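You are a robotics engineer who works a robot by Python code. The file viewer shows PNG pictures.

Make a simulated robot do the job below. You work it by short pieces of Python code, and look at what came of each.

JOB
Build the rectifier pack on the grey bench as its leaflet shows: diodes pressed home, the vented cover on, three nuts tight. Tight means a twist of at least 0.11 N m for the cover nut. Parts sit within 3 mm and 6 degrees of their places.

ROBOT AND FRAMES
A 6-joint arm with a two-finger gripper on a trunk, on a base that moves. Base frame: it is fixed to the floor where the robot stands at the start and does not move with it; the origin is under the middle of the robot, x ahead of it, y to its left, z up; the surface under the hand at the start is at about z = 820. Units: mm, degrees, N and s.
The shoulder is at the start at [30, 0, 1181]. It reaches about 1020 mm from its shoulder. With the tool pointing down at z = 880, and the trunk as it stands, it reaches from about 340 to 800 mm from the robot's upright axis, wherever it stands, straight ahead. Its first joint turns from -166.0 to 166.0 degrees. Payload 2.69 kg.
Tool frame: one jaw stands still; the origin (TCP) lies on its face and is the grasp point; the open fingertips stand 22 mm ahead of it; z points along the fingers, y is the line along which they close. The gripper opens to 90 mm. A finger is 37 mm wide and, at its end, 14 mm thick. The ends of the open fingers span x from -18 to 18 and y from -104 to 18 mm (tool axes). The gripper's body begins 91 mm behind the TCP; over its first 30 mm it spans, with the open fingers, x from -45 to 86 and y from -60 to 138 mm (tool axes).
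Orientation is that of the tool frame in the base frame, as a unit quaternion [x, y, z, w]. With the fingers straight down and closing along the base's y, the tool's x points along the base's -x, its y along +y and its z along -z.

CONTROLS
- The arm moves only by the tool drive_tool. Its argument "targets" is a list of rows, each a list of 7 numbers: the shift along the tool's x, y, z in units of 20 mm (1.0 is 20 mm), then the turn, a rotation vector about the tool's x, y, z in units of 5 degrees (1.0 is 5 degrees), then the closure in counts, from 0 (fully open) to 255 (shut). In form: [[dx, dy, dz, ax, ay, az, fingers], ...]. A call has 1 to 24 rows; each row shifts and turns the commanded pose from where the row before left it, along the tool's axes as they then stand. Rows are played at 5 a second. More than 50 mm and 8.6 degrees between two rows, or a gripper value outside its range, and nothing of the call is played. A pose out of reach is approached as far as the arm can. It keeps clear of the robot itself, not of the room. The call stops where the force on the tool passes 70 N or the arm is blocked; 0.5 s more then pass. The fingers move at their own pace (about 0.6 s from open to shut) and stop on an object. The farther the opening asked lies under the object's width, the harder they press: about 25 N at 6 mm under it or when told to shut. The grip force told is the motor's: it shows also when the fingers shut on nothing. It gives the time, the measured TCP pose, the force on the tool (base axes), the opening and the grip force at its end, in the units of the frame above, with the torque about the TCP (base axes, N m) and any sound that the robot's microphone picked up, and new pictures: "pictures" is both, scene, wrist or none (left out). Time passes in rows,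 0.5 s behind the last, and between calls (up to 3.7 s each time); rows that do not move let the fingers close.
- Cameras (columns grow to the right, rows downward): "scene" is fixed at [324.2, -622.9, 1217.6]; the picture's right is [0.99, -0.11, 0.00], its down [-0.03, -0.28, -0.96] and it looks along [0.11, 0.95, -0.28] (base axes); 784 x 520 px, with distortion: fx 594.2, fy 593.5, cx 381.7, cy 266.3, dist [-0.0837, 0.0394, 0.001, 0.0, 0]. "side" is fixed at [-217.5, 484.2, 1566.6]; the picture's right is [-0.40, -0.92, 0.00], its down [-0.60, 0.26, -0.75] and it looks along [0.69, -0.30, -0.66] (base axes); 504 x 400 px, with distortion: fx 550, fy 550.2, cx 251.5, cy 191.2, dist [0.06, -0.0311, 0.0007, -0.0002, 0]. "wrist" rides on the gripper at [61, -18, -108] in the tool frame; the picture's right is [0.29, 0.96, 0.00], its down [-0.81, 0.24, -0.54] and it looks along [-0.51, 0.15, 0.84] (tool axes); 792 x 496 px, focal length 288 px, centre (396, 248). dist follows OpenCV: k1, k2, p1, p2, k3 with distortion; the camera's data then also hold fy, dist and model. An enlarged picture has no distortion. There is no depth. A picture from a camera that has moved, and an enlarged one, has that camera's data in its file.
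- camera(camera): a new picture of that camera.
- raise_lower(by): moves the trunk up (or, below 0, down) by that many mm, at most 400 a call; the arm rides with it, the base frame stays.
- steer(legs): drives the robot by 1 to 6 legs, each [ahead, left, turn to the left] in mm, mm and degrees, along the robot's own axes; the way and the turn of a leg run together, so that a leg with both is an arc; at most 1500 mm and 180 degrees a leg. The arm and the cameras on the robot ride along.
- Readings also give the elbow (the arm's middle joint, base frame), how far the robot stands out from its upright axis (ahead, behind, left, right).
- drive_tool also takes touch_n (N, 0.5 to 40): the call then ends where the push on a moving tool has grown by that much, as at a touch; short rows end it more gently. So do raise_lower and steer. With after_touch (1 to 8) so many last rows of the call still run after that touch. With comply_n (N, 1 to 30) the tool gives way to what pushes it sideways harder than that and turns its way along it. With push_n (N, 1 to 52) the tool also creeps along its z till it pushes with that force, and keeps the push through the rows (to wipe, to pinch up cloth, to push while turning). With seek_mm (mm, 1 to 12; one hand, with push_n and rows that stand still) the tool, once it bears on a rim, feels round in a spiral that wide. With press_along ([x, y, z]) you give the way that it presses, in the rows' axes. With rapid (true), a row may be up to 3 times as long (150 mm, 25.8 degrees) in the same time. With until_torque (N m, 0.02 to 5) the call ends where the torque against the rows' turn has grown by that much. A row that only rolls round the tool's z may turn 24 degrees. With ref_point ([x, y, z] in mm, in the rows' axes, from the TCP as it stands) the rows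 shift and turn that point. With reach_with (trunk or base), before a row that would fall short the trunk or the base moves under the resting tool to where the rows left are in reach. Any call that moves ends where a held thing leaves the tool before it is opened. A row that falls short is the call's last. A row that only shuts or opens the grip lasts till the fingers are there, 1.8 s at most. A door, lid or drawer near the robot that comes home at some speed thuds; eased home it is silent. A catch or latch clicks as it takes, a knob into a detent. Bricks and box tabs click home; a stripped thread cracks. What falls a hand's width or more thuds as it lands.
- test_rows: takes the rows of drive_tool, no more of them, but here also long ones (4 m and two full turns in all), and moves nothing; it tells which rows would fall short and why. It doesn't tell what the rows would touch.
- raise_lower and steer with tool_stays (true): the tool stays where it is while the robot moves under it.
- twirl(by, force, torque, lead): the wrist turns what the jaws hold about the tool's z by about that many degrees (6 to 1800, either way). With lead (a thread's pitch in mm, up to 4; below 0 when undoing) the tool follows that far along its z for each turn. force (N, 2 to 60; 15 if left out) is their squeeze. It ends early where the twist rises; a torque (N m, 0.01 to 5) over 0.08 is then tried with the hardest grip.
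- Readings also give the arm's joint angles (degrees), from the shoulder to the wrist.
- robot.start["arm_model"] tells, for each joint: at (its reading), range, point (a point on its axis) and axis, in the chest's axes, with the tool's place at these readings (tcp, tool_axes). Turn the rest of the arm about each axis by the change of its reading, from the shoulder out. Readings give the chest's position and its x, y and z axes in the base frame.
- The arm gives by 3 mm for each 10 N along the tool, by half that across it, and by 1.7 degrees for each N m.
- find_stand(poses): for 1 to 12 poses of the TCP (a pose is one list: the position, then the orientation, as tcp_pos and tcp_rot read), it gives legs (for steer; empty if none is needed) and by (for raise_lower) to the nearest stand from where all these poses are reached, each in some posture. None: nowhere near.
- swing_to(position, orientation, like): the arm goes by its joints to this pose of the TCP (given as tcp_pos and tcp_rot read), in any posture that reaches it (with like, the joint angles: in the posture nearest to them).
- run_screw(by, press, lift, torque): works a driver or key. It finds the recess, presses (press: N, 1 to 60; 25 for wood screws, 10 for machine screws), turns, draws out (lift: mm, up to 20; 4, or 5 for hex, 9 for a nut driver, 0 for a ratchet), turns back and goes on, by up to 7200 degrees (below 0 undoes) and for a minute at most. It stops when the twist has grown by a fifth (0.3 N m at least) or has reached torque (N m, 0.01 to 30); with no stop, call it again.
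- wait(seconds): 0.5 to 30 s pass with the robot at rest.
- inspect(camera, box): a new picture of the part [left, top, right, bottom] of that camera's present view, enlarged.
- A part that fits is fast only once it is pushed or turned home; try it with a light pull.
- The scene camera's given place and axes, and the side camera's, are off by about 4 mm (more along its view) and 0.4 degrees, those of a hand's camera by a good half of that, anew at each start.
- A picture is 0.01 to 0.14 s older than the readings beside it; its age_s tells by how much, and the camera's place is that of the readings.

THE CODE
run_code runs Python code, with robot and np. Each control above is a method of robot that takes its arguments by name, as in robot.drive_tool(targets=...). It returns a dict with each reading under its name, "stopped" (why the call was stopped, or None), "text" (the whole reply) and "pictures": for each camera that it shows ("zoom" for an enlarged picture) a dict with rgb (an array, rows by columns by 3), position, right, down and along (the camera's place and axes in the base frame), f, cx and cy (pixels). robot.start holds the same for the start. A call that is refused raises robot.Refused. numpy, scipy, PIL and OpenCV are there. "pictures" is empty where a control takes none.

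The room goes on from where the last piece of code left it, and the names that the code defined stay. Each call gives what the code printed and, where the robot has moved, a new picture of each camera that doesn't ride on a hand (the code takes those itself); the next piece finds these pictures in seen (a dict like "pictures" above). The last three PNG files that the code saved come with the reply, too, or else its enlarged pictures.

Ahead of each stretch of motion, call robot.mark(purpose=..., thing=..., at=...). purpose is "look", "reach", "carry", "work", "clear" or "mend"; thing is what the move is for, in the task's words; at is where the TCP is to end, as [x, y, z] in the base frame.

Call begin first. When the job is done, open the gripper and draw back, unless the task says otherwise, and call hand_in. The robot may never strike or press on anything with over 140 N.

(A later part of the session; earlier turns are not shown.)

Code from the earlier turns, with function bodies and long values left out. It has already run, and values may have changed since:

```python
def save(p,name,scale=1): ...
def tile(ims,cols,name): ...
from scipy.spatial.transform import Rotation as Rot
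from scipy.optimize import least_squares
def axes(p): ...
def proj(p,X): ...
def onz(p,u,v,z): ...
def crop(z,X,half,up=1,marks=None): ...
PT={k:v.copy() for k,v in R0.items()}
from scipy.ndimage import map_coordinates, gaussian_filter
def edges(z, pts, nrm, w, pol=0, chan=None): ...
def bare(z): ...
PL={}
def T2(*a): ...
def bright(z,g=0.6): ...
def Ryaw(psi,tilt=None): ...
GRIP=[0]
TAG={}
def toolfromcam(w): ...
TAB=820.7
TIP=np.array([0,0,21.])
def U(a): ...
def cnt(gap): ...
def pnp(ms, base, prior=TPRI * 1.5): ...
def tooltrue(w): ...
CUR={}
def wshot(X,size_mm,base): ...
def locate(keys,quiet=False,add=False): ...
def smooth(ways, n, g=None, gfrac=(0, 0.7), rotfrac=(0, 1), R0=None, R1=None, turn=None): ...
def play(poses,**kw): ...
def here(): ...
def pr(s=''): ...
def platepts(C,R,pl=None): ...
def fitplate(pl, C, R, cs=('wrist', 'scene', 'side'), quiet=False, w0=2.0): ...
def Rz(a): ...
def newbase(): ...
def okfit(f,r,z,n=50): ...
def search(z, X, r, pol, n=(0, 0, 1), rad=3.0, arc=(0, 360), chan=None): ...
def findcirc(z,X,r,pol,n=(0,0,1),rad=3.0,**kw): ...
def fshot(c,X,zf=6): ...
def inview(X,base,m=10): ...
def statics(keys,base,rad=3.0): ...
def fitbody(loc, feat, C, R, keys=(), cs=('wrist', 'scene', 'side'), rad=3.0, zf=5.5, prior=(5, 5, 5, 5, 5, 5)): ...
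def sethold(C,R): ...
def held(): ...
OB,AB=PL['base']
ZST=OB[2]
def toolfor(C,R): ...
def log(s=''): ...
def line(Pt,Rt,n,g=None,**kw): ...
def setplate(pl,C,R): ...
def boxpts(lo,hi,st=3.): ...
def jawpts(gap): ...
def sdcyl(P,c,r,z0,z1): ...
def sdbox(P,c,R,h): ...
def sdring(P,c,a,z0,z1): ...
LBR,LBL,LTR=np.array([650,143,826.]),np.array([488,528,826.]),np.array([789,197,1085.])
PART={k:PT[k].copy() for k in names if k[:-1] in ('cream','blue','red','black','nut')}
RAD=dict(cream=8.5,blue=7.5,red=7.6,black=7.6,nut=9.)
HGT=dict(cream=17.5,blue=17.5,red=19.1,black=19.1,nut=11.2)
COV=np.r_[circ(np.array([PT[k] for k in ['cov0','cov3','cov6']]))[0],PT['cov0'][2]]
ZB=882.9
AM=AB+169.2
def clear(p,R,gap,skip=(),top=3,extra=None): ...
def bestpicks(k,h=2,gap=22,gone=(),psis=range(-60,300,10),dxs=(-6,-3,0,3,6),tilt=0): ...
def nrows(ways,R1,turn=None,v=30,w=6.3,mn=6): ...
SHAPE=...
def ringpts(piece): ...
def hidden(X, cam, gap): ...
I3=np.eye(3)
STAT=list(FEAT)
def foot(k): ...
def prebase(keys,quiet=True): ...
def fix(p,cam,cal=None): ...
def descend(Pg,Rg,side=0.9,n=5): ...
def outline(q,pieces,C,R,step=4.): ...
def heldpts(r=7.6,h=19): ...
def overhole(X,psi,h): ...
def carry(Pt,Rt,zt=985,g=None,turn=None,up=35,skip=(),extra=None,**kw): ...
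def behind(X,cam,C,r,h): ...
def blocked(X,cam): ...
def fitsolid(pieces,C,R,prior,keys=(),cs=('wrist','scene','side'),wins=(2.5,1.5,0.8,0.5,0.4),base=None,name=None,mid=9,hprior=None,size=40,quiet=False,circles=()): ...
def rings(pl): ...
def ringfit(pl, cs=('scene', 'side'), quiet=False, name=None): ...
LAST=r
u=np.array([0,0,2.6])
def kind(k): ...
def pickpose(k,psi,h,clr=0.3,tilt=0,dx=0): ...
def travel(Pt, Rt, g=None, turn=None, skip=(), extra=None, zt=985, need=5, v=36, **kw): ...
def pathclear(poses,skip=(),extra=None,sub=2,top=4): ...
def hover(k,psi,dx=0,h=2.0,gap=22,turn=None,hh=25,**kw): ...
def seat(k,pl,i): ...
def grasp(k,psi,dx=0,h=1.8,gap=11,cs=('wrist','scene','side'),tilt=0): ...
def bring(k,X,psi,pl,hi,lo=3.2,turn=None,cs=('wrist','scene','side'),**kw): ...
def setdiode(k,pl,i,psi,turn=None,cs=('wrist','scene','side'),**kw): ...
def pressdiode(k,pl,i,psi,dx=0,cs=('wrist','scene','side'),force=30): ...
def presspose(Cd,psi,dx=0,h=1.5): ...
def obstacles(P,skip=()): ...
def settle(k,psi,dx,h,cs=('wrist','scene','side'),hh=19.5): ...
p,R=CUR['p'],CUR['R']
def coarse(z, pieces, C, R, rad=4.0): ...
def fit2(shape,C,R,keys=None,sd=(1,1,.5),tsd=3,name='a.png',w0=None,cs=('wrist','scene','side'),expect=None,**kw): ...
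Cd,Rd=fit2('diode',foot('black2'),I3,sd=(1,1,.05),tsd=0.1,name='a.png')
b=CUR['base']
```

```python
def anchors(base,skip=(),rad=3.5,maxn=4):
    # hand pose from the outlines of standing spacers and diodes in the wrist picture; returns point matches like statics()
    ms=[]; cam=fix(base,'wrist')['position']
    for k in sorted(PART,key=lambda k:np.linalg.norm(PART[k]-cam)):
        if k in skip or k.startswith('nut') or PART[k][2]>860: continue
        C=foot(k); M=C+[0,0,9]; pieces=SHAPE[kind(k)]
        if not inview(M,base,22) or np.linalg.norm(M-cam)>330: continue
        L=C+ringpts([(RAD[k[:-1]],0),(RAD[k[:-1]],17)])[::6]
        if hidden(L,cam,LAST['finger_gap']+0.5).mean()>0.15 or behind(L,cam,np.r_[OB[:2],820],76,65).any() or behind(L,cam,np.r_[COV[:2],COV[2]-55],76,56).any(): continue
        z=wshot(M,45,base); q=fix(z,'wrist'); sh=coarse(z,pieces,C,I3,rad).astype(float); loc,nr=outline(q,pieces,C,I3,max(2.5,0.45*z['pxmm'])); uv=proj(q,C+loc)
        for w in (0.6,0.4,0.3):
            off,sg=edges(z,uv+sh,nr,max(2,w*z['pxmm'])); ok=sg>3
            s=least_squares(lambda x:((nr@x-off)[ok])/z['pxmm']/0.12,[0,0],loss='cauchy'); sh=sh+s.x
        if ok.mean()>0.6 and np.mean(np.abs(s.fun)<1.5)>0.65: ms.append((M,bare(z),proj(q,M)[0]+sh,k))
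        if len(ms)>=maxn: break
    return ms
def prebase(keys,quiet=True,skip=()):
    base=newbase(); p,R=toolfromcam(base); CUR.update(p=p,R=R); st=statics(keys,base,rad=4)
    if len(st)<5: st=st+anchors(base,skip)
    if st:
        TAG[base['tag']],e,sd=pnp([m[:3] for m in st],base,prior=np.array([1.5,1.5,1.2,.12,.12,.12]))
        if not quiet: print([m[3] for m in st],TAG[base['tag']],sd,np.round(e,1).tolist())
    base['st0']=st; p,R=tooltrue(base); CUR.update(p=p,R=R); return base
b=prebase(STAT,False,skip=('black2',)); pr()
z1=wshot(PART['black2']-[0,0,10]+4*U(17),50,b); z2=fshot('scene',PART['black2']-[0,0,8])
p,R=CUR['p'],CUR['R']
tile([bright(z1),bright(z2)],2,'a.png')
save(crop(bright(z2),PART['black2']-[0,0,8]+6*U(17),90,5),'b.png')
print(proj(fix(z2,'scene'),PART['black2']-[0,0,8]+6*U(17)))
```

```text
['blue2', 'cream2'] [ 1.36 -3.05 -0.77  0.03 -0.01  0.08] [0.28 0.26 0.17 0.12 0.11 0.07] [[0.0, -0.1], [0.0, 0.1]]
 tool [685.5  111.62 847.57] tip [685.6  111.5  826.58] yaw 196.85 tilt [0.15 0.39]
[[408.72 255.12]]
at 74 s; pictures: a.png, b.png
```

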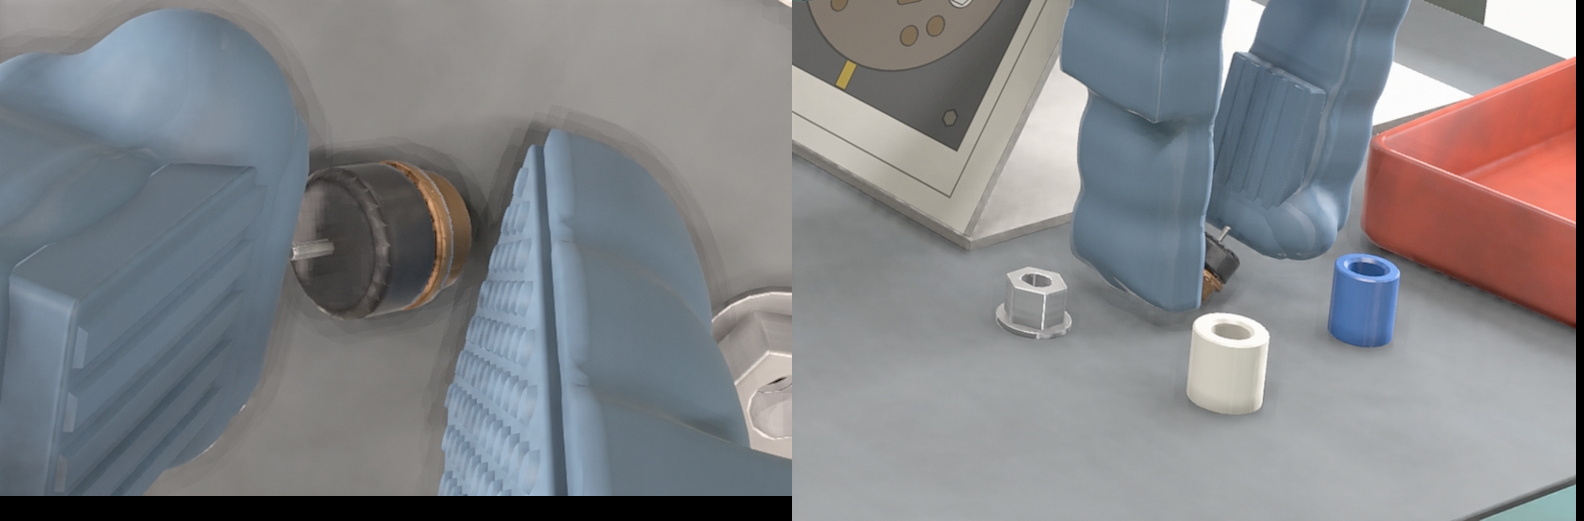

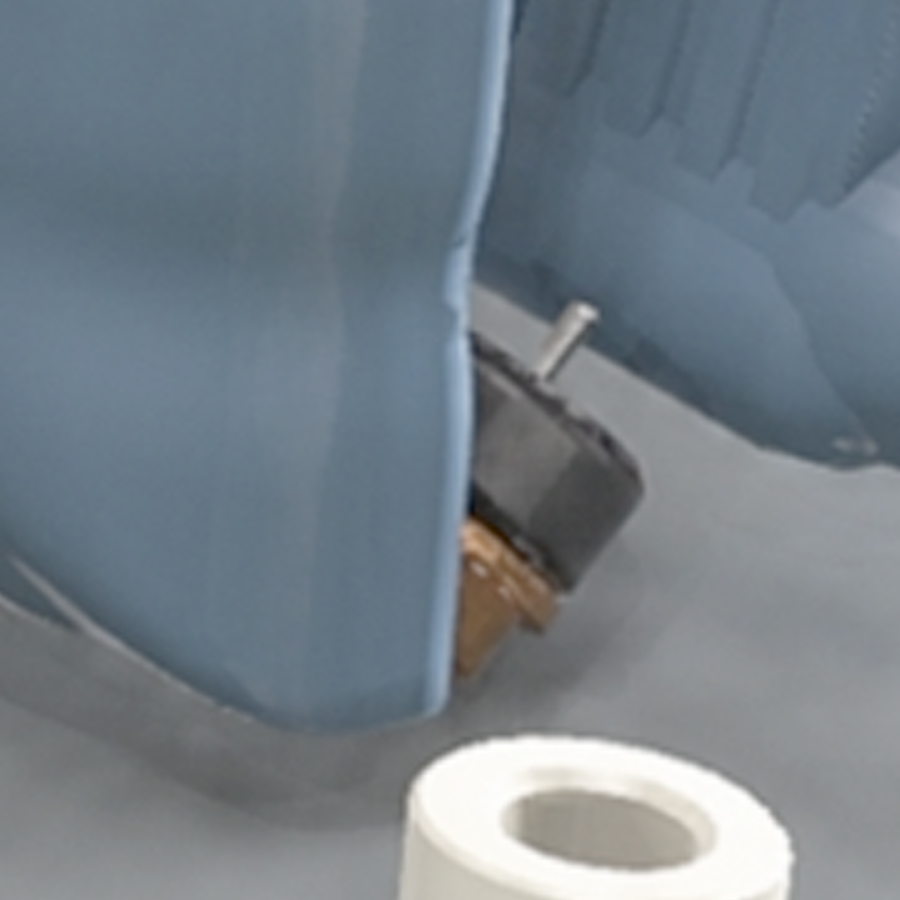

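```python
tipX,e=T2((z1,290,251),(z2,408.72+(586-450)/5,255.12+(310-450)/5)); baseX,e2=T2((z1,329,247),(z2,408.72+(542-450)/5,255.12+(376-450)/5))
print(tipX,e,baseX,e2,'in tool',(tipX-p)@R)
ax=(tipX-baseX)/np.linalg.norm(tipX-baseX); print('tilt',np.degrees(np.arccos(ax[2])),np.degrees(np.arctan2(ax[1],ax[0])))
def Rfrom(ax): 
    v=np.cross([0,0,1.],ax); return Rot.from_rotvec(v/np.linalg.norm(v)*np.arccos(ax[2])).as_matrix()
b['st']=b['st0']; b['cz']=[]
Cd,Rd=fitsolid(SHAPE['diode'],tipX-19.1*ax,Rfrom(ax),[1,1,1,5,5],STAT,base=b,wins=(1.2,0.8,0.6,0.4,0.3),name='a.png',cs=('wrist','scene'))
ax=Rd[:,2]; print('tilt',np.degrees(np.arccos(ax[2])),np.degrees(np.arctan2(ax[1],ax[0])),'lowest',(Cd+ringpts(SHAPE['diode'][0])@Rd.T)[:,2].min())
L=Cd+ringpts(SHAPE['diode'][0])@Rd.T; piv=L[L[:,2].argmin()]; print('pivot in tool',(piv-CUR['p'])@CUR['R'],'middle',(Cd+7*ax-CUR['p'])@CUR['R'])
```

```text
[706.38 115.01 838.26] [0.1752246317199502, 0.17522463172025657] [703.4  113.57 835.66] [0.10844390902853442, 0.10844390902859262] in tool [  2.74 -20.93   9.39]
tilt 51.89813932585486 25.795967330479318
wrist n100 90%, scene n36 78% | blue2:1.7 cream2:0.1
  part [693.64 110.86 824.4 ] axis(deg) [38.  12.8] sd [0.07 0.09 0.09 0.98 0.53] in tool [ 3.   -7.62 23.1 ] [ -0.83 -40.2 ]
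  hand tool [685.37 111.65 847.45] tip [685.47 111.51 826.45] yaw 196.97 tilt [0.16 0.44]
tilt 44.41820617284715 18.60684729214443 lowest 820.5464784781811
pivot in tool [  2.86 -11.53  26.96] middle [  2.89 -12.53  18.11]
at 74 s; pictures: a.png
```

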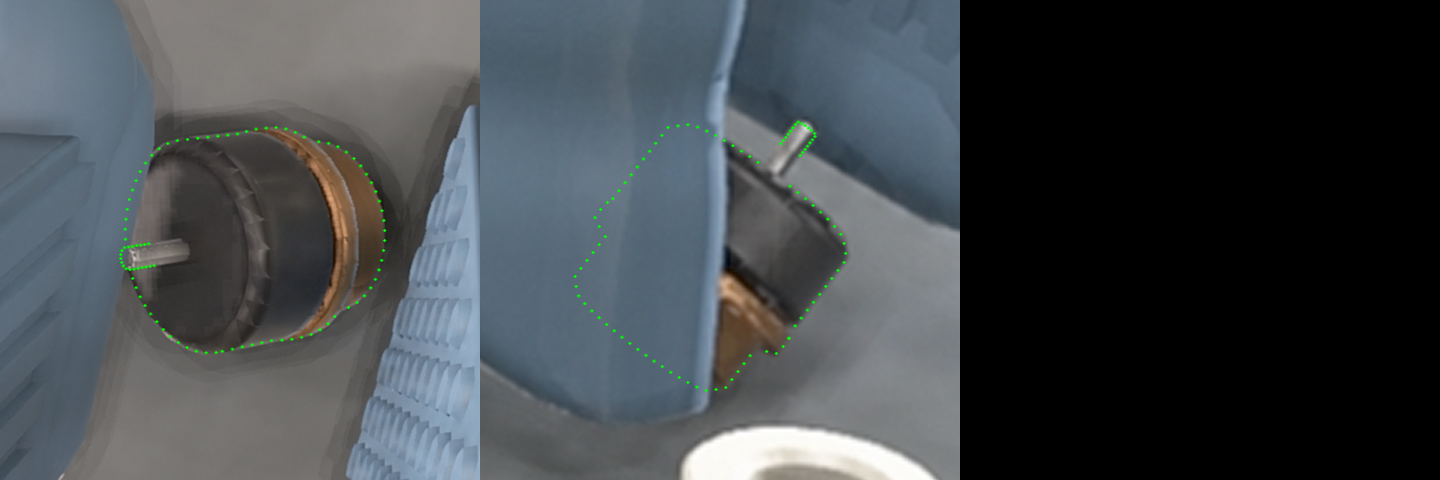

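```python
p,R=CUR['p'],CUR['R']; y=R[:,1]*[1,1,0]; g=GRIP[0]
robot.mark(purpose='mend',thing='black diode',at=(p+4*y).tolist())
r=play([(p+0.7*y+[0,0,0.5],R,g),(p+1.8*y+[0,0,0.9],R,g),(p+2.9*y+[0,0,1.2],R,g),(p+4*y+[0,0,1.4],R,g),(p+4*y+[0,0,1.4],R,g),(p+4*y+[0,0,1.4],R,cnt(15.5)),(p+4*y+[0,0,1.4],R,cnt(15.5))])
b=prebase(STAT,False,skip=('black2',)); pr()
z1=wshot(PART['black2']-[0,0,10],50,b); z2=fshot('scene',PART['black2']-[0,0,8]); tile([bright(z1),bright(z2)],2,'a.png')
```

```text
t 76.1 tcp [682.  111.3 848.6] yaw 197.09 tilt [0.14 0.18] F [-0.5, 0.7, 6.9] T [0.02, -0.08, 0.04] gap 14.0 grip 0.1 stopped None q [-9.8, 61.7, 0.0, 76.0, -0.2, 42.1, -97.1]
  > mean force: [0.76, 0.12, 6.92]
['cream2', 'blue2'] [ 1.18 -0.5  -0.97  0.01 -0.02  0.09] [0.28 0.25 0.17 0.12 0.11 0.07] [[0.0, 0.1], [-0.0, -0.1]]
 tool [680.   108.95 847.93] tip [680.03 108.88 826.93] yaw 196.94 tilt [0.02 0.21]
at 76 s; pictures: scene, side, a.png
```

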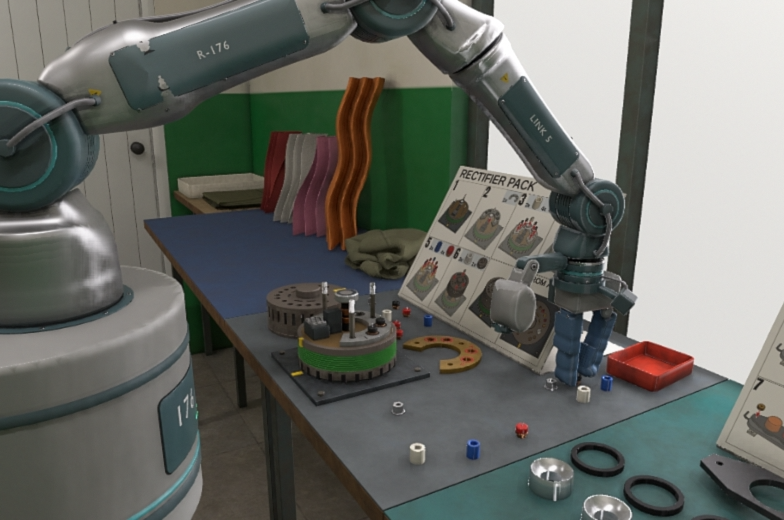

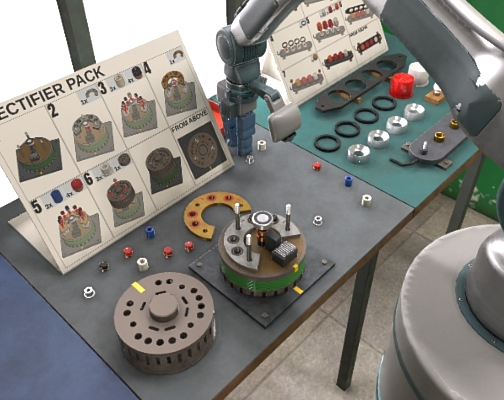

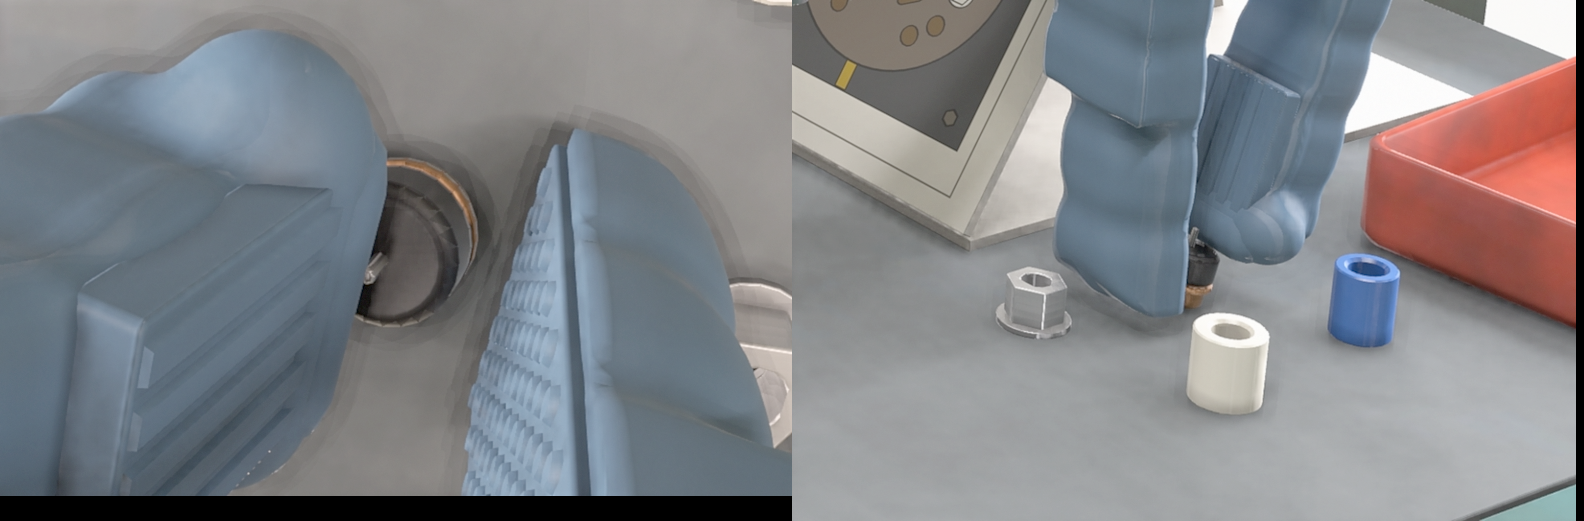

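```python
p,R=CUR['p'],CUR['R']; g=GRIP[0]
r=play([(p+[0,0,h],R,g) for h in (1.2,2.6,4,5.5,5.5)])
def fit2(shape,C,R,keys=None,sd=(1,1,.5),tsd=3,name='a.png',w0=None,cs=('wrist','scene','side'),skip=(),**kw):
    keys=STAT if keys is None else keys
    if not callable(C): skip=tuple(skip)+tuple(k for k in PART if np.linalg.norm(PART[k][:2]-C[:2])<12)
    b=prebase(keys,skip=skip); pieces=SHAPE[shape] if isinstance(shape,str) else shape; isheld=callable(C)
    if isheld: C,R=C()
    st=b['st0']; b['st']=st; b['cz']=[(wshot(X,3.2*r+8,b),X,r,pol) for X,r,pol in kw.get('circles',()) if inview(X,b)]
    mid=kw.get('mid',9); M=C+R[:,2]*mid
    z=wshot(M,kw.get('size',40),b); q=fix(z,'wrist'); sh=coarse(z,pieces,C,R); d=onz(q,*(proj(q,M)[0]+sh),M[2])-M
    if isheld or len(st)>=2: C=C+d
    else: TAG[b['tag']][:3]-=axes(b)@d
    hp=np.array([1.5,1.5,1.2,.12,.12,.12])
    C,R=fitsolid(pieces,C,R,[*sd,.02,.02],keys,base=b,wins=(0.9,0.6,0.5),quiet=True,cs=cs,hprior=hp,**kw)
    return fitsolid(pieces,C,R,[*sd,tsd,tsd],keys,base=b,wins=(0.45,0.35,0.3),name=name,cs=cs,hprior=hp,**kw)
Cd,Rd=fit2('diode',foot('black2'),I3,sd=(1,1,.05),tsd=0.5,name='a.png'); log()
```

```text
t 77.3 tcp [681.7 111.5 850.7] yaw 196.99 tilt [-0.25  0.04] F [-0.2, 0.9, -0.5] T [-0.01, 0.0, -0.02] gap 15.2 grip 0.1 stopped None q [-9.8, 61.3, 0.0, 76.1, -0.2, 42.5, -97.0]
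wrist n95 91%, scene n38 68% | cream2:0.4 blue2:3.0
  part [691.67 110.55 820.82] axis(deg) [ 0.13 -0.09] sd [0.07 0.09 0.04 0.28 0.25] in tool [  1.98 -12.09  29.98] [0.25 0.18]
  hand tool [679.66 109.01 850.86] tip [679.57 108.94 829.86] yaw 197.03 tilt [-0.29  0.12]
  true [679.66 109.01 850.86] true-cam [-0.25 -2.51  1.2 ] true-tcp [-2.04 -2.49  0.16]
at 77 s; pictures: scene, side, a.png
```

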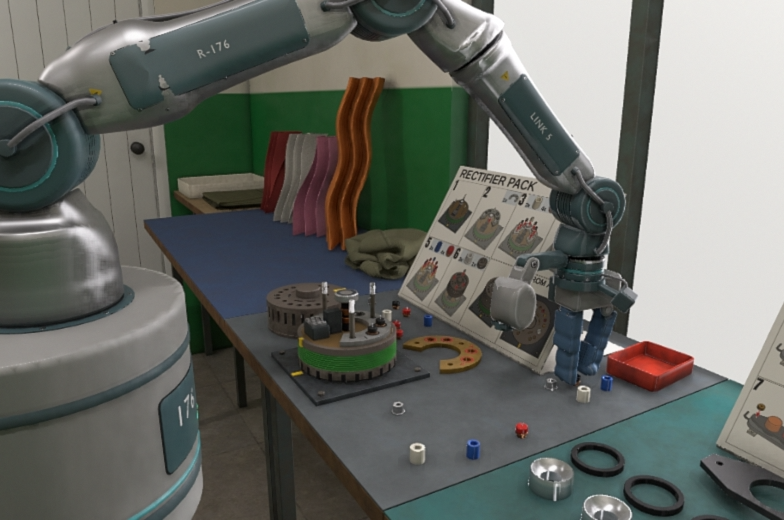

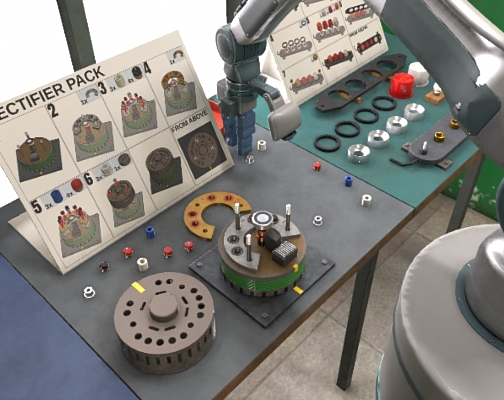

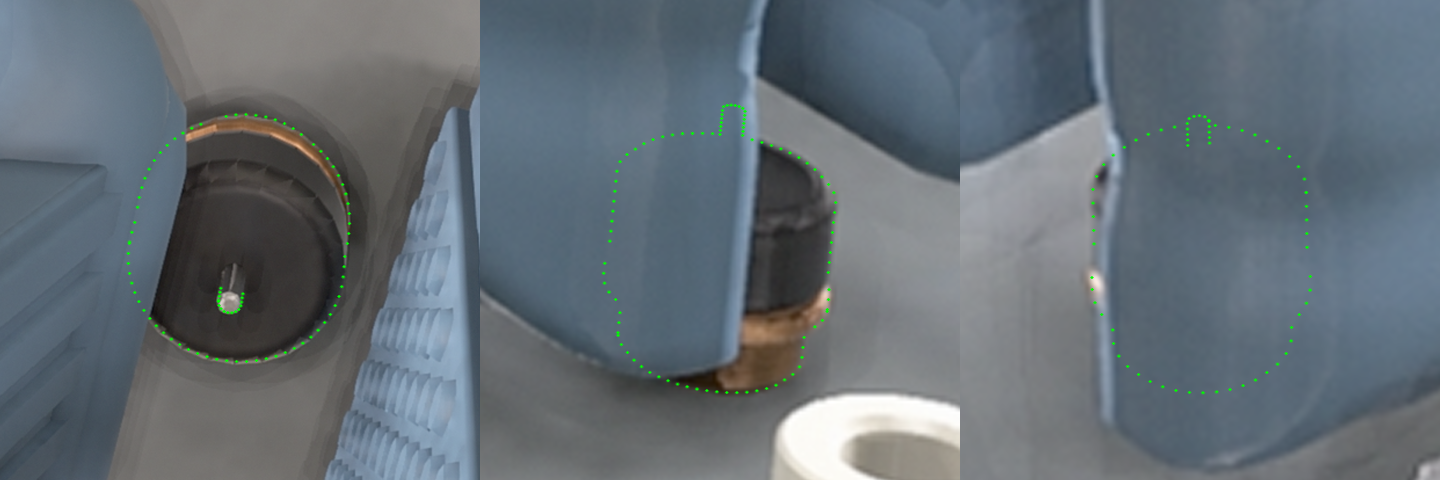

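```python
PART['black2'][:2]=Cd[:2]
Pg,Rg=pickpose('black2',197,1.0,dx=2.2); p=CUR['p']; y=Rg[:,1]; g=cnt(20.5)
robot.mark(purpose='reach',thing='black diode',at=Pg.tolist())
q=Pg+0.6*y
r=play([(p,CUR['R'],g),(np.r_[((p+q)/2)[:2],p[2]-0.5],Rg,g),(np.r_[q[:2],p[2]-2.5],Rg,g),(q+[0,0,2.5],Rg,g),(q+[0,0,0.5],Rg,g),(Pg,Rg,g)])
Cd,Rd=fit2('diode',foot('black2'),I3,sd=(.5,.5,.05),tsd=0.2,name='a.png'); log(); print(Pg)
```

```text
t 78.9 tcp [683.3 112.8 843.4] yaw 196.99 tilt [ 0.28 -0.2 ] F [-0.6, 0.1, -0.9] T [0.02, -0.03, 0.02] gap 19.9 grip 0.0 stopped None q [-9.7, 62.2, 0.0, 75.7, 0.2, 41.6, -97.4]
wrist n136 86%, scene n25 76% | cream2:0.4 blue2:2.5
  part [691.49 110.39 820.86] axis(deg) [ 0.07 -0.06] sd [0.05 0.07 0.05 0.17 0.16] in tool [ 2.51 -9.5  22.03] [ 0.03 -0.33]
  hand tool [681.57 109.95 842.85] tip [681.66 110.   821.85] yaw 197.11 tilt [ 0.28 -0.05]
  true [681.57 109.95 842.85] true-cam [-1.24 -1.15  0.2 ] true-tcp [-1.73 -2.85 -0.55]
[682.33 109.99 842.7 ]
at 79 s; pictures: scene, side, a.png
```

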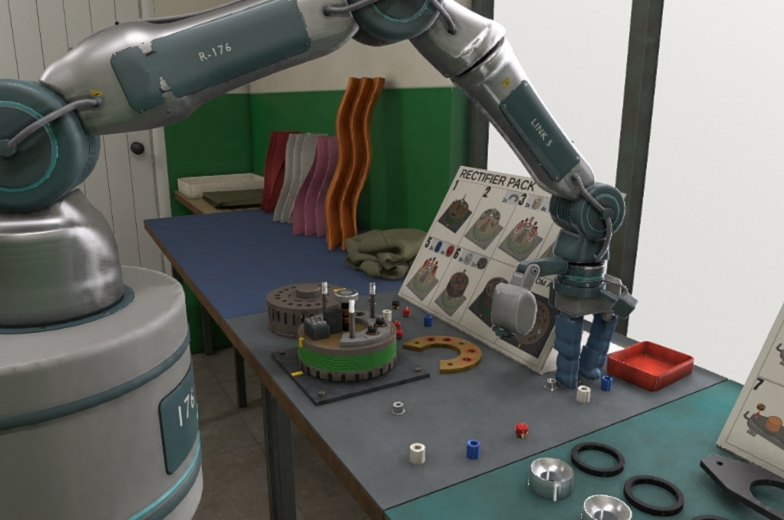

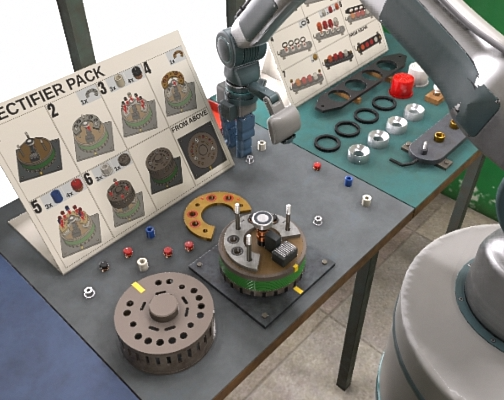

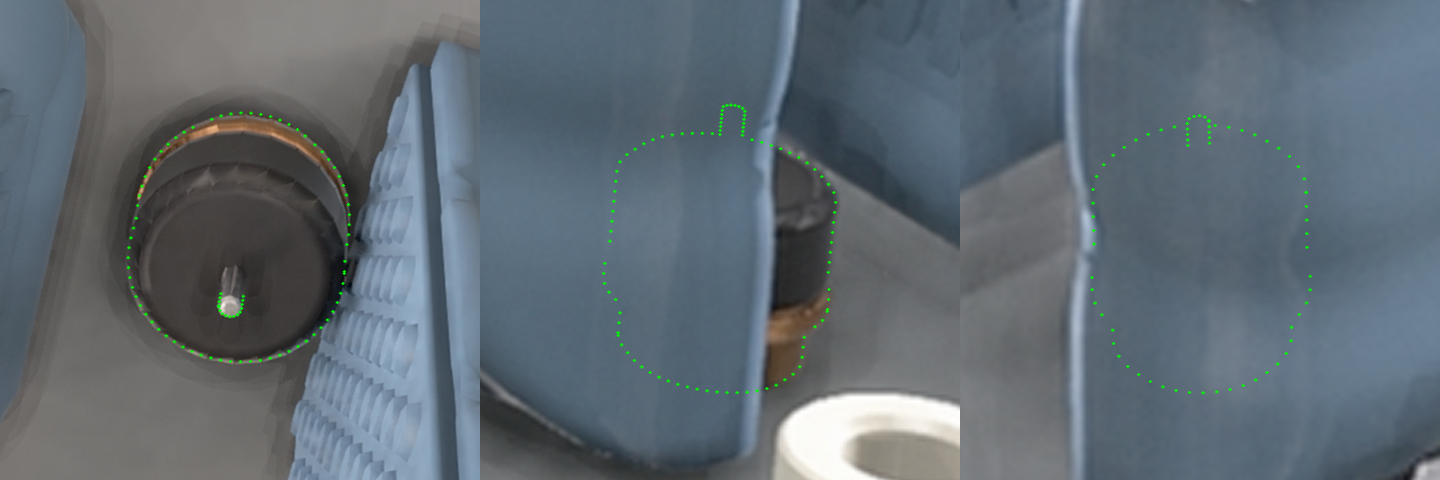

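```python
p,R=CUR['p'],CUR['R']; q=p-0.4*R[:,1]; PART['black2'][:2]=Cd[:2]
r=play([(q,R,GRIP[0])]+[(q,R,cnt(11))]*3)
Cd,Rd=fit2('diode',Cd,I3,sd=(.7,.7,.1),tsd=1.5,name='c.png'); sethold(Cd,Rd)
assert r['finger_gap']>12.8 and np.degrees(np.hypot(*Rd[:2,2]))<3
Cd,Rd=setdiode('black2','silver',2,245.5)
```

```text
t 80.2 tcp [685.1 112.6 844.9] yaw 196.83 tilt [0.57 0.  ] F [1.2, -0.4, 4.9] T [0.0, -0.1, 0.0] gap 11.0 grip 3.3 stopped None q [-9.7, 62.1, 0.0, 75.4, 0.2, 41.8, -97.3]
  > mean force: [0.79, -0.35, 5.96]
wrist n71 82%, scene n7 57% | cream2:4.3 blue2:0.3
  part [693.19 111.58 820.85] axis(deg) [-1.08  0.29] sd [0.11 0.1  0.09 0.47 0.44] in tool [ 1.15 -9.41 25.72] [-0.64  0.43]
  hand tool [683.64 109.85 846.49] tip [683.82 109.92 825.49] yaw 196.96 tilt [ 0.51 -0.05]
  in tool [ 1.15 -9.41 25.72] rot [-73.05   0.64   0.43]
Traceback (most recent call last):
  File "code58", line 5, in <module>
    assert r['finger_gap']>12.8 and np.degrees(np.hypot(*Rd[:2,2]))<3
           ^^^^^^^^^^^^^^^^^^^^^^^^^^^^^^^^^^^^^^^^^^^^^^^^^^^^^^^^^^
AssertionError
at 80 s; pictures: scene, side, c.png
```

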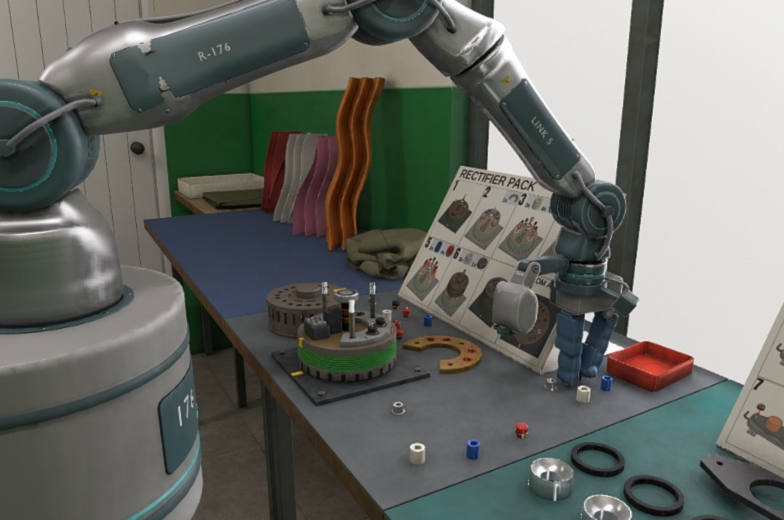

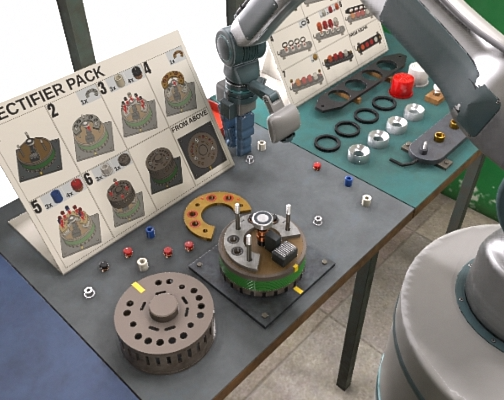

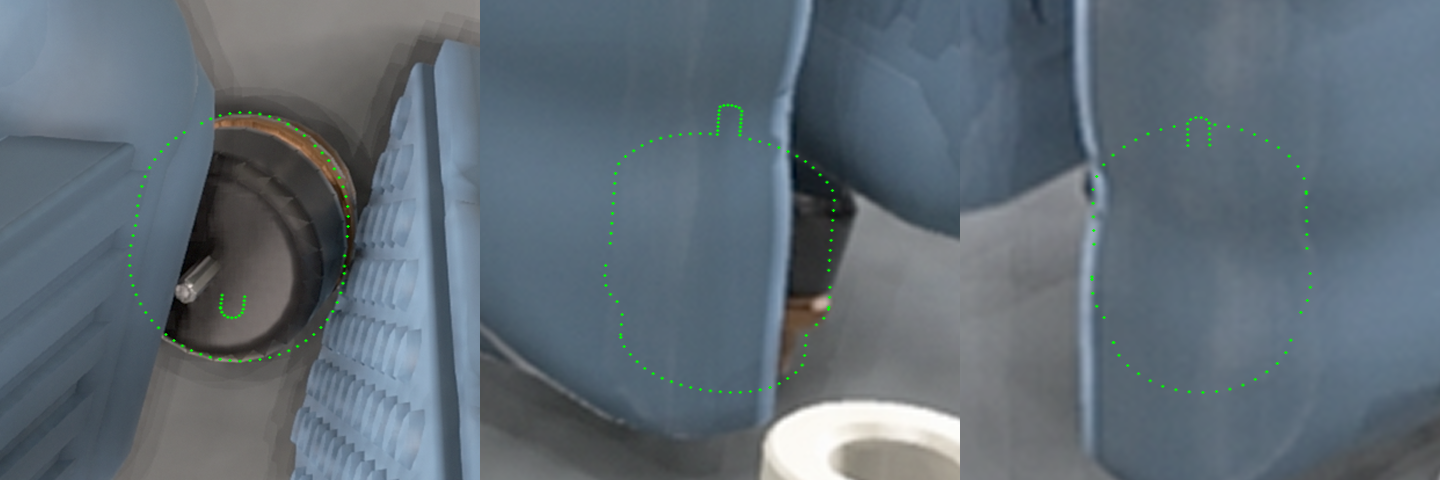

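```python
b=prebase(STAT,False,skip=('black2',)); pr()
p,R=CUR['p'],CUR['R']; g=GRIP[0]
robot.mark(purpose='mend',thing='black diode',at=(p+[0,0,4]).tolist())
r=play([(p+[0,0,h]+0.25*h*R[:,1],R,g) for h in (1.5,3.2,5,6)]+[(p+[0,0,6]+1.5*R[:,1],R,g)])
Cd,Rd=fit2('diode',foot('black2'),I3,sd=(1,1,.05),tsd=0.5,name='a.png'); log()
```

```text
['cream2', 'blue2'] [ 0.88 -1.34 -0.37  0.02 -0.02  0.09] [0.28 0.25 0.17 0.12 0.11 0.07] [[-0.0, 0.1], [0.0, -0.1]]
 tool [683.76 110.11 845.56] tip [683.94 110.17 824.56] yaw 196.92 tilt [ 0.52 -0.03]
t 81.4 tcp [683.7 112.4 848.2] yaw 196.99 tilt [ 0.34 -0.11] F [1.0, 0.0, -0.3] T [-0.01, 0.0, -0.01] gap 9.8 grip 0.1 stopped stopped in row 4: the held thing left the tool; the commanded pose is now the measured one q [-9.7, 61.8, 0.0, 75.8, 0.2, 41.9, -97.4]
  > stopped in row 4: the held thing left the tool; the commanded pose is now the measured one
wrist n84 95%, scene n19 79% | cream2:0.3 blue2:0.6
  part [691.14 110.3  820.83] axis(deg) [ 0.1  -0.27] sd [0.06 0.08 0.05 0.28 0.26] in tool [ 2.61 -9.06 26.12] [ 0.25 -0.12]
  hand tool [681.68 110.12 846.94] tip [681.71 110.15 825.94] yaw 196.98 tilt [ 0.1  -0.04]
  true [681.68 110.12 846.94] true-cam [-0.17 -2.72  0.23] true-tcp [-2.02 -2.28 -1.26]
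at 82 s; pictures: scene, side, a.png
```

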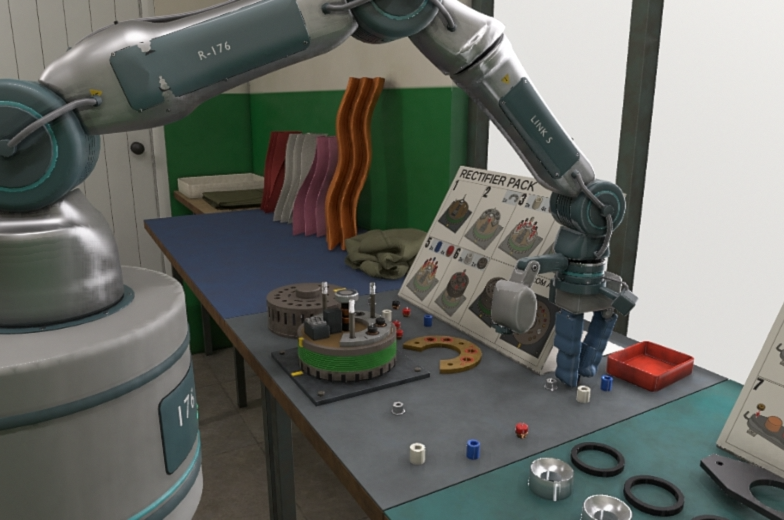

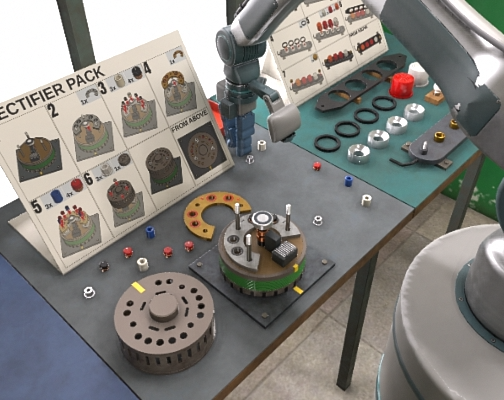

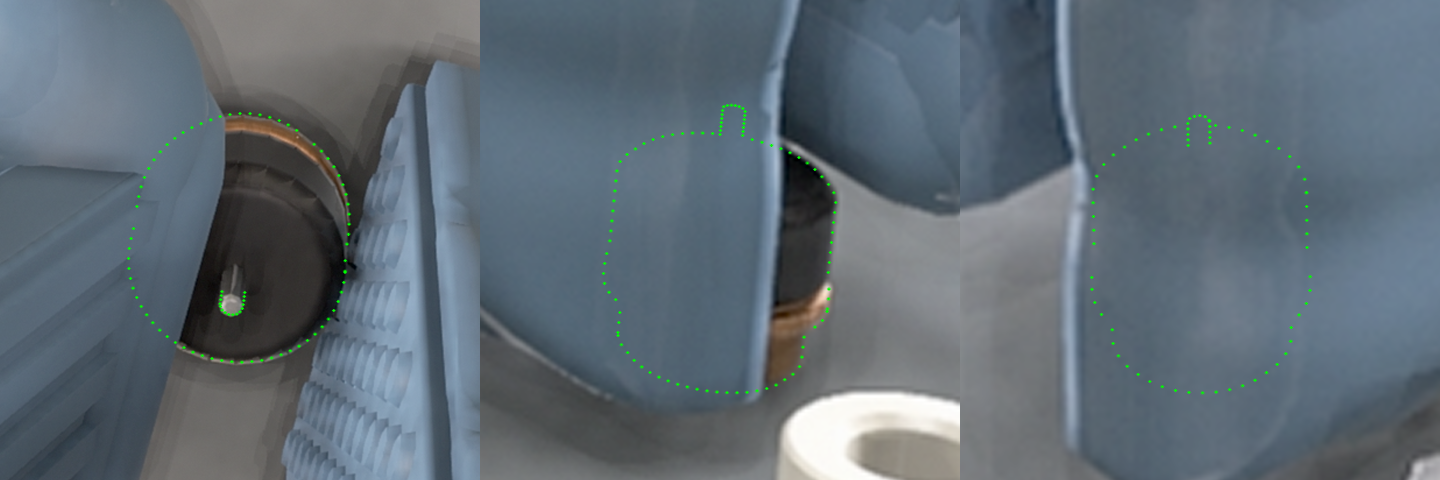

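```python
def pickpose(k,psi,h,clr=0.3,tilt=0,dx=0):
    R=Ryaw(psi,(tilt,0,0)); r={'nut':6.5,'red':7.45,'black':7.45}.get(k[:-1],RAD[k[:-1]]); top={'nut':10.8,'red':13.4,'black':13.4}.get(k[:-1],17.2)
    T=PART[k]+U(psi)*(r+1.3+clr+(top-h)*np.tan(np.radians(-tilt)))-dx*R[:,0]; T[2]=TAB+h; return T-R@TIP,R
PART['black2'][:2]=Cd[:2]
Pg,Rg=pickpose('black2',197,0.4,dx=2.2,tilt=-5,clr=0.4); print(clear(Pg,Rg,20,('black2',)))
p,R=CUR['p'],CUR['R']; g=cnt(20.5); u=np.array([0,0,1.5]); Rm=Ryaw(197,(-2.5,0,0)); H=p[2]+1.5-Pg[2]
robot.mark(purpose='reach',thing='black diode',at=Pg.tolist())
r=play([(p+u,R,GRIP[0]),(p+u,R,g),(p+u,R,g),(np.r_[((p+Pg)/2)[:2],p[2]+1],Rm,g),(Pg+[0,0,H*0.6],Rg,g),(Pg+[0,0,2],Rg,g),(Pg+[0,0,1],Rg,g),(Pg+[0,0,0.2],Rg,g)])
Cd,Rd=fit2('diode',foot('black2'),I3,sd=(.5,.5,.05),tsd=0.2,name='a.png'); log(); print(Pg)
print('top edge in tool',(Cd+[0,0,13.4]-CUR['p'])@CUR['R'])
```

```text
Traceback (most recent call last):
  File "code60", line 6, in <module>
    Pg,Rg=pickpose('black2',197,0.4,dx=2.2,tilt=-5,clr=0.4); print(clear(Pg,Rg,20,('black2',)))
                                                                   ~~~~~^^^^^^^^^^^^^^^^^^^^^^
  File "code27", line 43, in clear
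    out+=[(round(v,1),n,k) for k,v in obstacles(p+Q@R.T,skip).items()]
                                      ~~~~~~~~~^^^^^^^^^^^^^^
  File "code49", line 7, in obstacles
    o=_obst(P,skip)
  File "code27", line 30, in obstacles
    o={'leaflet':sdbox(P,LBR+e1*209+e2*L2/2,np.stack([e1,e2,e3],1),np.array([211,L2/2+3,4])),
                                    ~~^~~
TypeError: can't multiply sequence by non-int of type 'numpy.float64'
at 82 s; pictures: none, as the robot has not moved
```

```python
LE1=(LBL-LBR)/np.linalg.norm(LBL-LBR); LE2=LTR-LBR; LE2=LE2-LE1*(LE2@LE1); LLEN=np.linalg.norm(LE2); LE2=LE2/LLEN; LAX=np.stack([LE1,LE2,np.cross(LE1,LE2)],1)
def obstacles(P,skip=()):
    o={'leaflet':sdbox(P,LBR+LE1*209+LE2*LLEN/2,LAX,np.array([211,LLEN/2+3,4])),
       'body':sdcyl(P,OB,75,800,ZB),'bearing':sdcyl(P,OB,17.5,931.5,942.2),'shaft':sdcyl(P,OB,9.5,800,935),
       'baseplate':sdbox(P,np.r_[OB[:2],824.7],Rz(AM),np.array([91,91,7.])),
       'brush':sdbox(P,np.r_[(OB+21*U(AM))[:2],899],Rz(AM),np.array([12,9,16.5])),'reg':sdbox(P,np.r_[(OB+48*U(AM))[:2],895],Rz(AM),np.array([14,18,12.5])),
       'cover':sdcyl(P,COV,75,COV[2]-55,COV[2]),'knob':sdcyl(P,COV,21.5,COV[2]-1,COV[2]+14.3),'tray':sdbox(P,np.array([820,128,833.]),Rz(25),np.array([56,40,13.]))}
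    for k in 'ABC': o['stud'+k]=sdcyl(P,PT['stud'+k],4,800,ZST)
    for pl in ['silver','gold']: o[pl]=sdring(P,PL[pl][0],PL[pl][1],PL[pl][0][2]-8,PL[pl][0][2])
    for k,X in PART.items():
        t=k[:-1]
        if t=='nut': o[k]=np.minimum(sdcyl(P,X,7.5,X[2]-11.2,X[2]),sdcyl(P,X,9,X[2]-11.2,X[2]-9.8))
        else: o[k]=np.minimum(sdcyl(P,X,RAD[t],X[2]-HGT[t],X[2]-(5 if t in('red','black') else 0)),sdcyl(P,X,0.8,X[2]-6,X[2]))
    return {k:float(v.min()) for k,v in o.items() if k not in skip}
Pg,Rg=pickpose('black2',197,0.4,dx=2.2,tilt=-5,clr=0.4); c=clear(Pg,Rg,20,('black2',)); print(c); assert c[0][0]>0
p,R=CUR['p'],CUR['R']; g=cnt(20.5); u=np.array([0,0,1.5]); Rm=Ryaw(197,(-2.5,0,0)); H=p[2]+1.5-Pg[2]
robot.mark(purpose='reach',thing='black diode',at=Pg.tolist())
r=play([(p+u,R,GRIP[0]),(p+u,R,g),(p+u,R,g),(np.r_[((p+Pg)/2)[:2],p[2]+1],Rm,g),(Pg+[0,0,H*0.6],Rg,g),(Pg+[0,0,2],Rg,g),(Pg+[0,0,1],Rg,g),(Pg+[0,0,0.2],Rg,g)])
Cd,Rd=fit2('diode',foot('black2'),I3,sd=(.5,.5,.05),tsd=0.2,name='a.png'); log(); print(Pg)
print('top edge in tool',(Cd+[0,0,13.4]-CUR['p'])@CUR['R'])
```

```text
[(0.6, 'fix', 'nut2'), (4.2, 'body', 'leaflet'), (4.6, 'jaw', 'blue2')]
t 83.5 tcp [683.2 112.6 842.5] yaw 196.93 tilt [-4.65 -0.12] F [-0.4, 0.6, 0.5] T [0.0, -0.03, 0.0] gap 19.6 grip 0.1 stopped None q [-10.0, 64.9, 0.0, 69.7, -0.7, 49.8, -96.5]
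wrist n133 84%, scene n21 76% | blue2:1.5 cream2:0.6
  part [691.12 110.35 820.77] axis(deg) [ 0.08 -0.04] sd [0.06 0.07 0.05 0.17 0.16] in tool [  2.45 -10.29  20.55] [0.01 4.47]
  hand tool [682.15 110.17 842.08] tip [680.56 109.7  821.14] yaw 196.97 tilt [-4.54 -0.05]
  true [682.15 110.17 842.08] true-cam [-1.24 -1.49 -0.08] true-tcp [-1.05 -2.43 -0.42]
[682.41 109.93 842.02]
top edge in tool [ 2.44 -9.23  7.19]
at 84 s; pictures: scene, side, a.png
```

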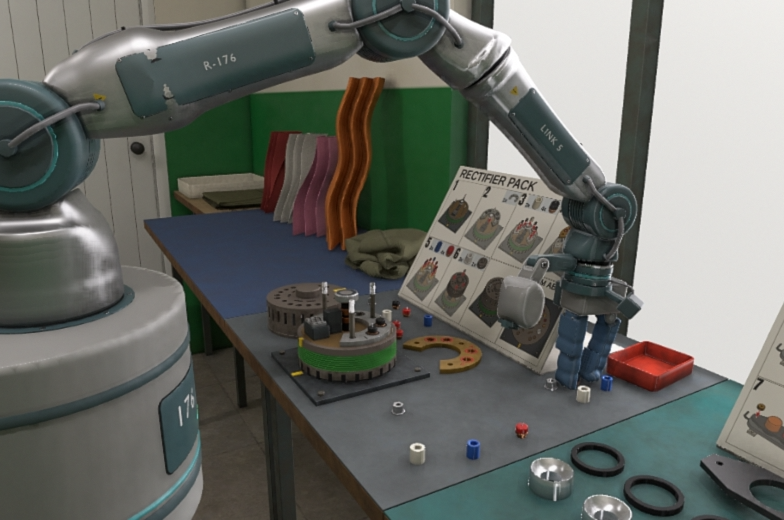

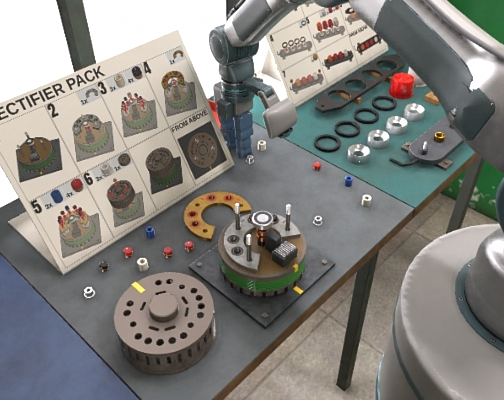

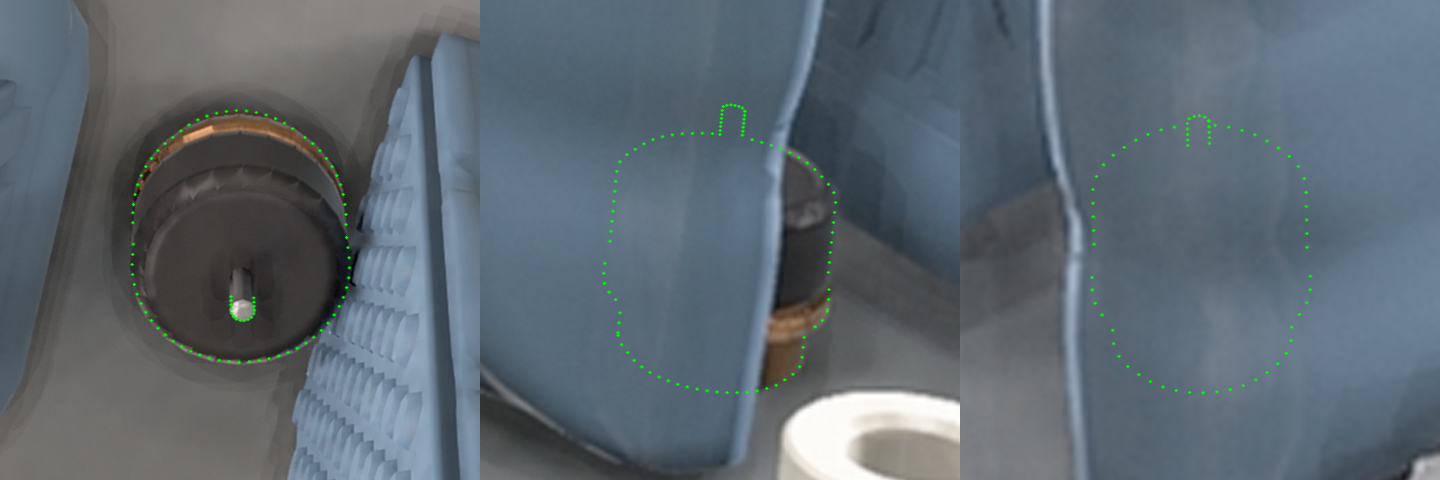

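```python
p,R=CUR['p'],CUR['R']
r=play([(p,R,cnt(16.3))]*2+[(p,R,cnt(12))]*2)
Cd,Rd=fit2('diode',Cd,I3,sd=(.7,.7,.2),tsd=3,name='c.png'); sethold(Cd,Rd)
```

```text
t 84.7 tcp [683.2 112.1 842.8] yaw 196.93 tilt [-4.74 -0.05] F [-0.5, 0.0, 1.2] T [0.05, -0.01, 0.03] gap 13.4 grip 11.7 stopped None q [-9.9, 65.0, 0.0, 69.5, -0.7, 50.1, -96.5]
  > mean force: [0.03, 0.03, 0.34]
wrist n97 88%, scene n22 55% | blue2:4.7 cream2:0.2
  part [690.98 110.35 821.15] axis(deg) [-1.2  -0.57] sd [0.09 0.12 0.13 0.33 0.33] in tool [  1.81 -10.02  21.29] [0.18 6.27]
  hand tool [682.66 109.71 843.24] tip [680.92 109.19 822.31] yaw 196.93 tilt [-4.97 -0.01]
  in tool [  1.81 -10.02  21.29] rot [-73.07  -0.18   6.28]
at 85 s; pictures: scene, side, c.png
```

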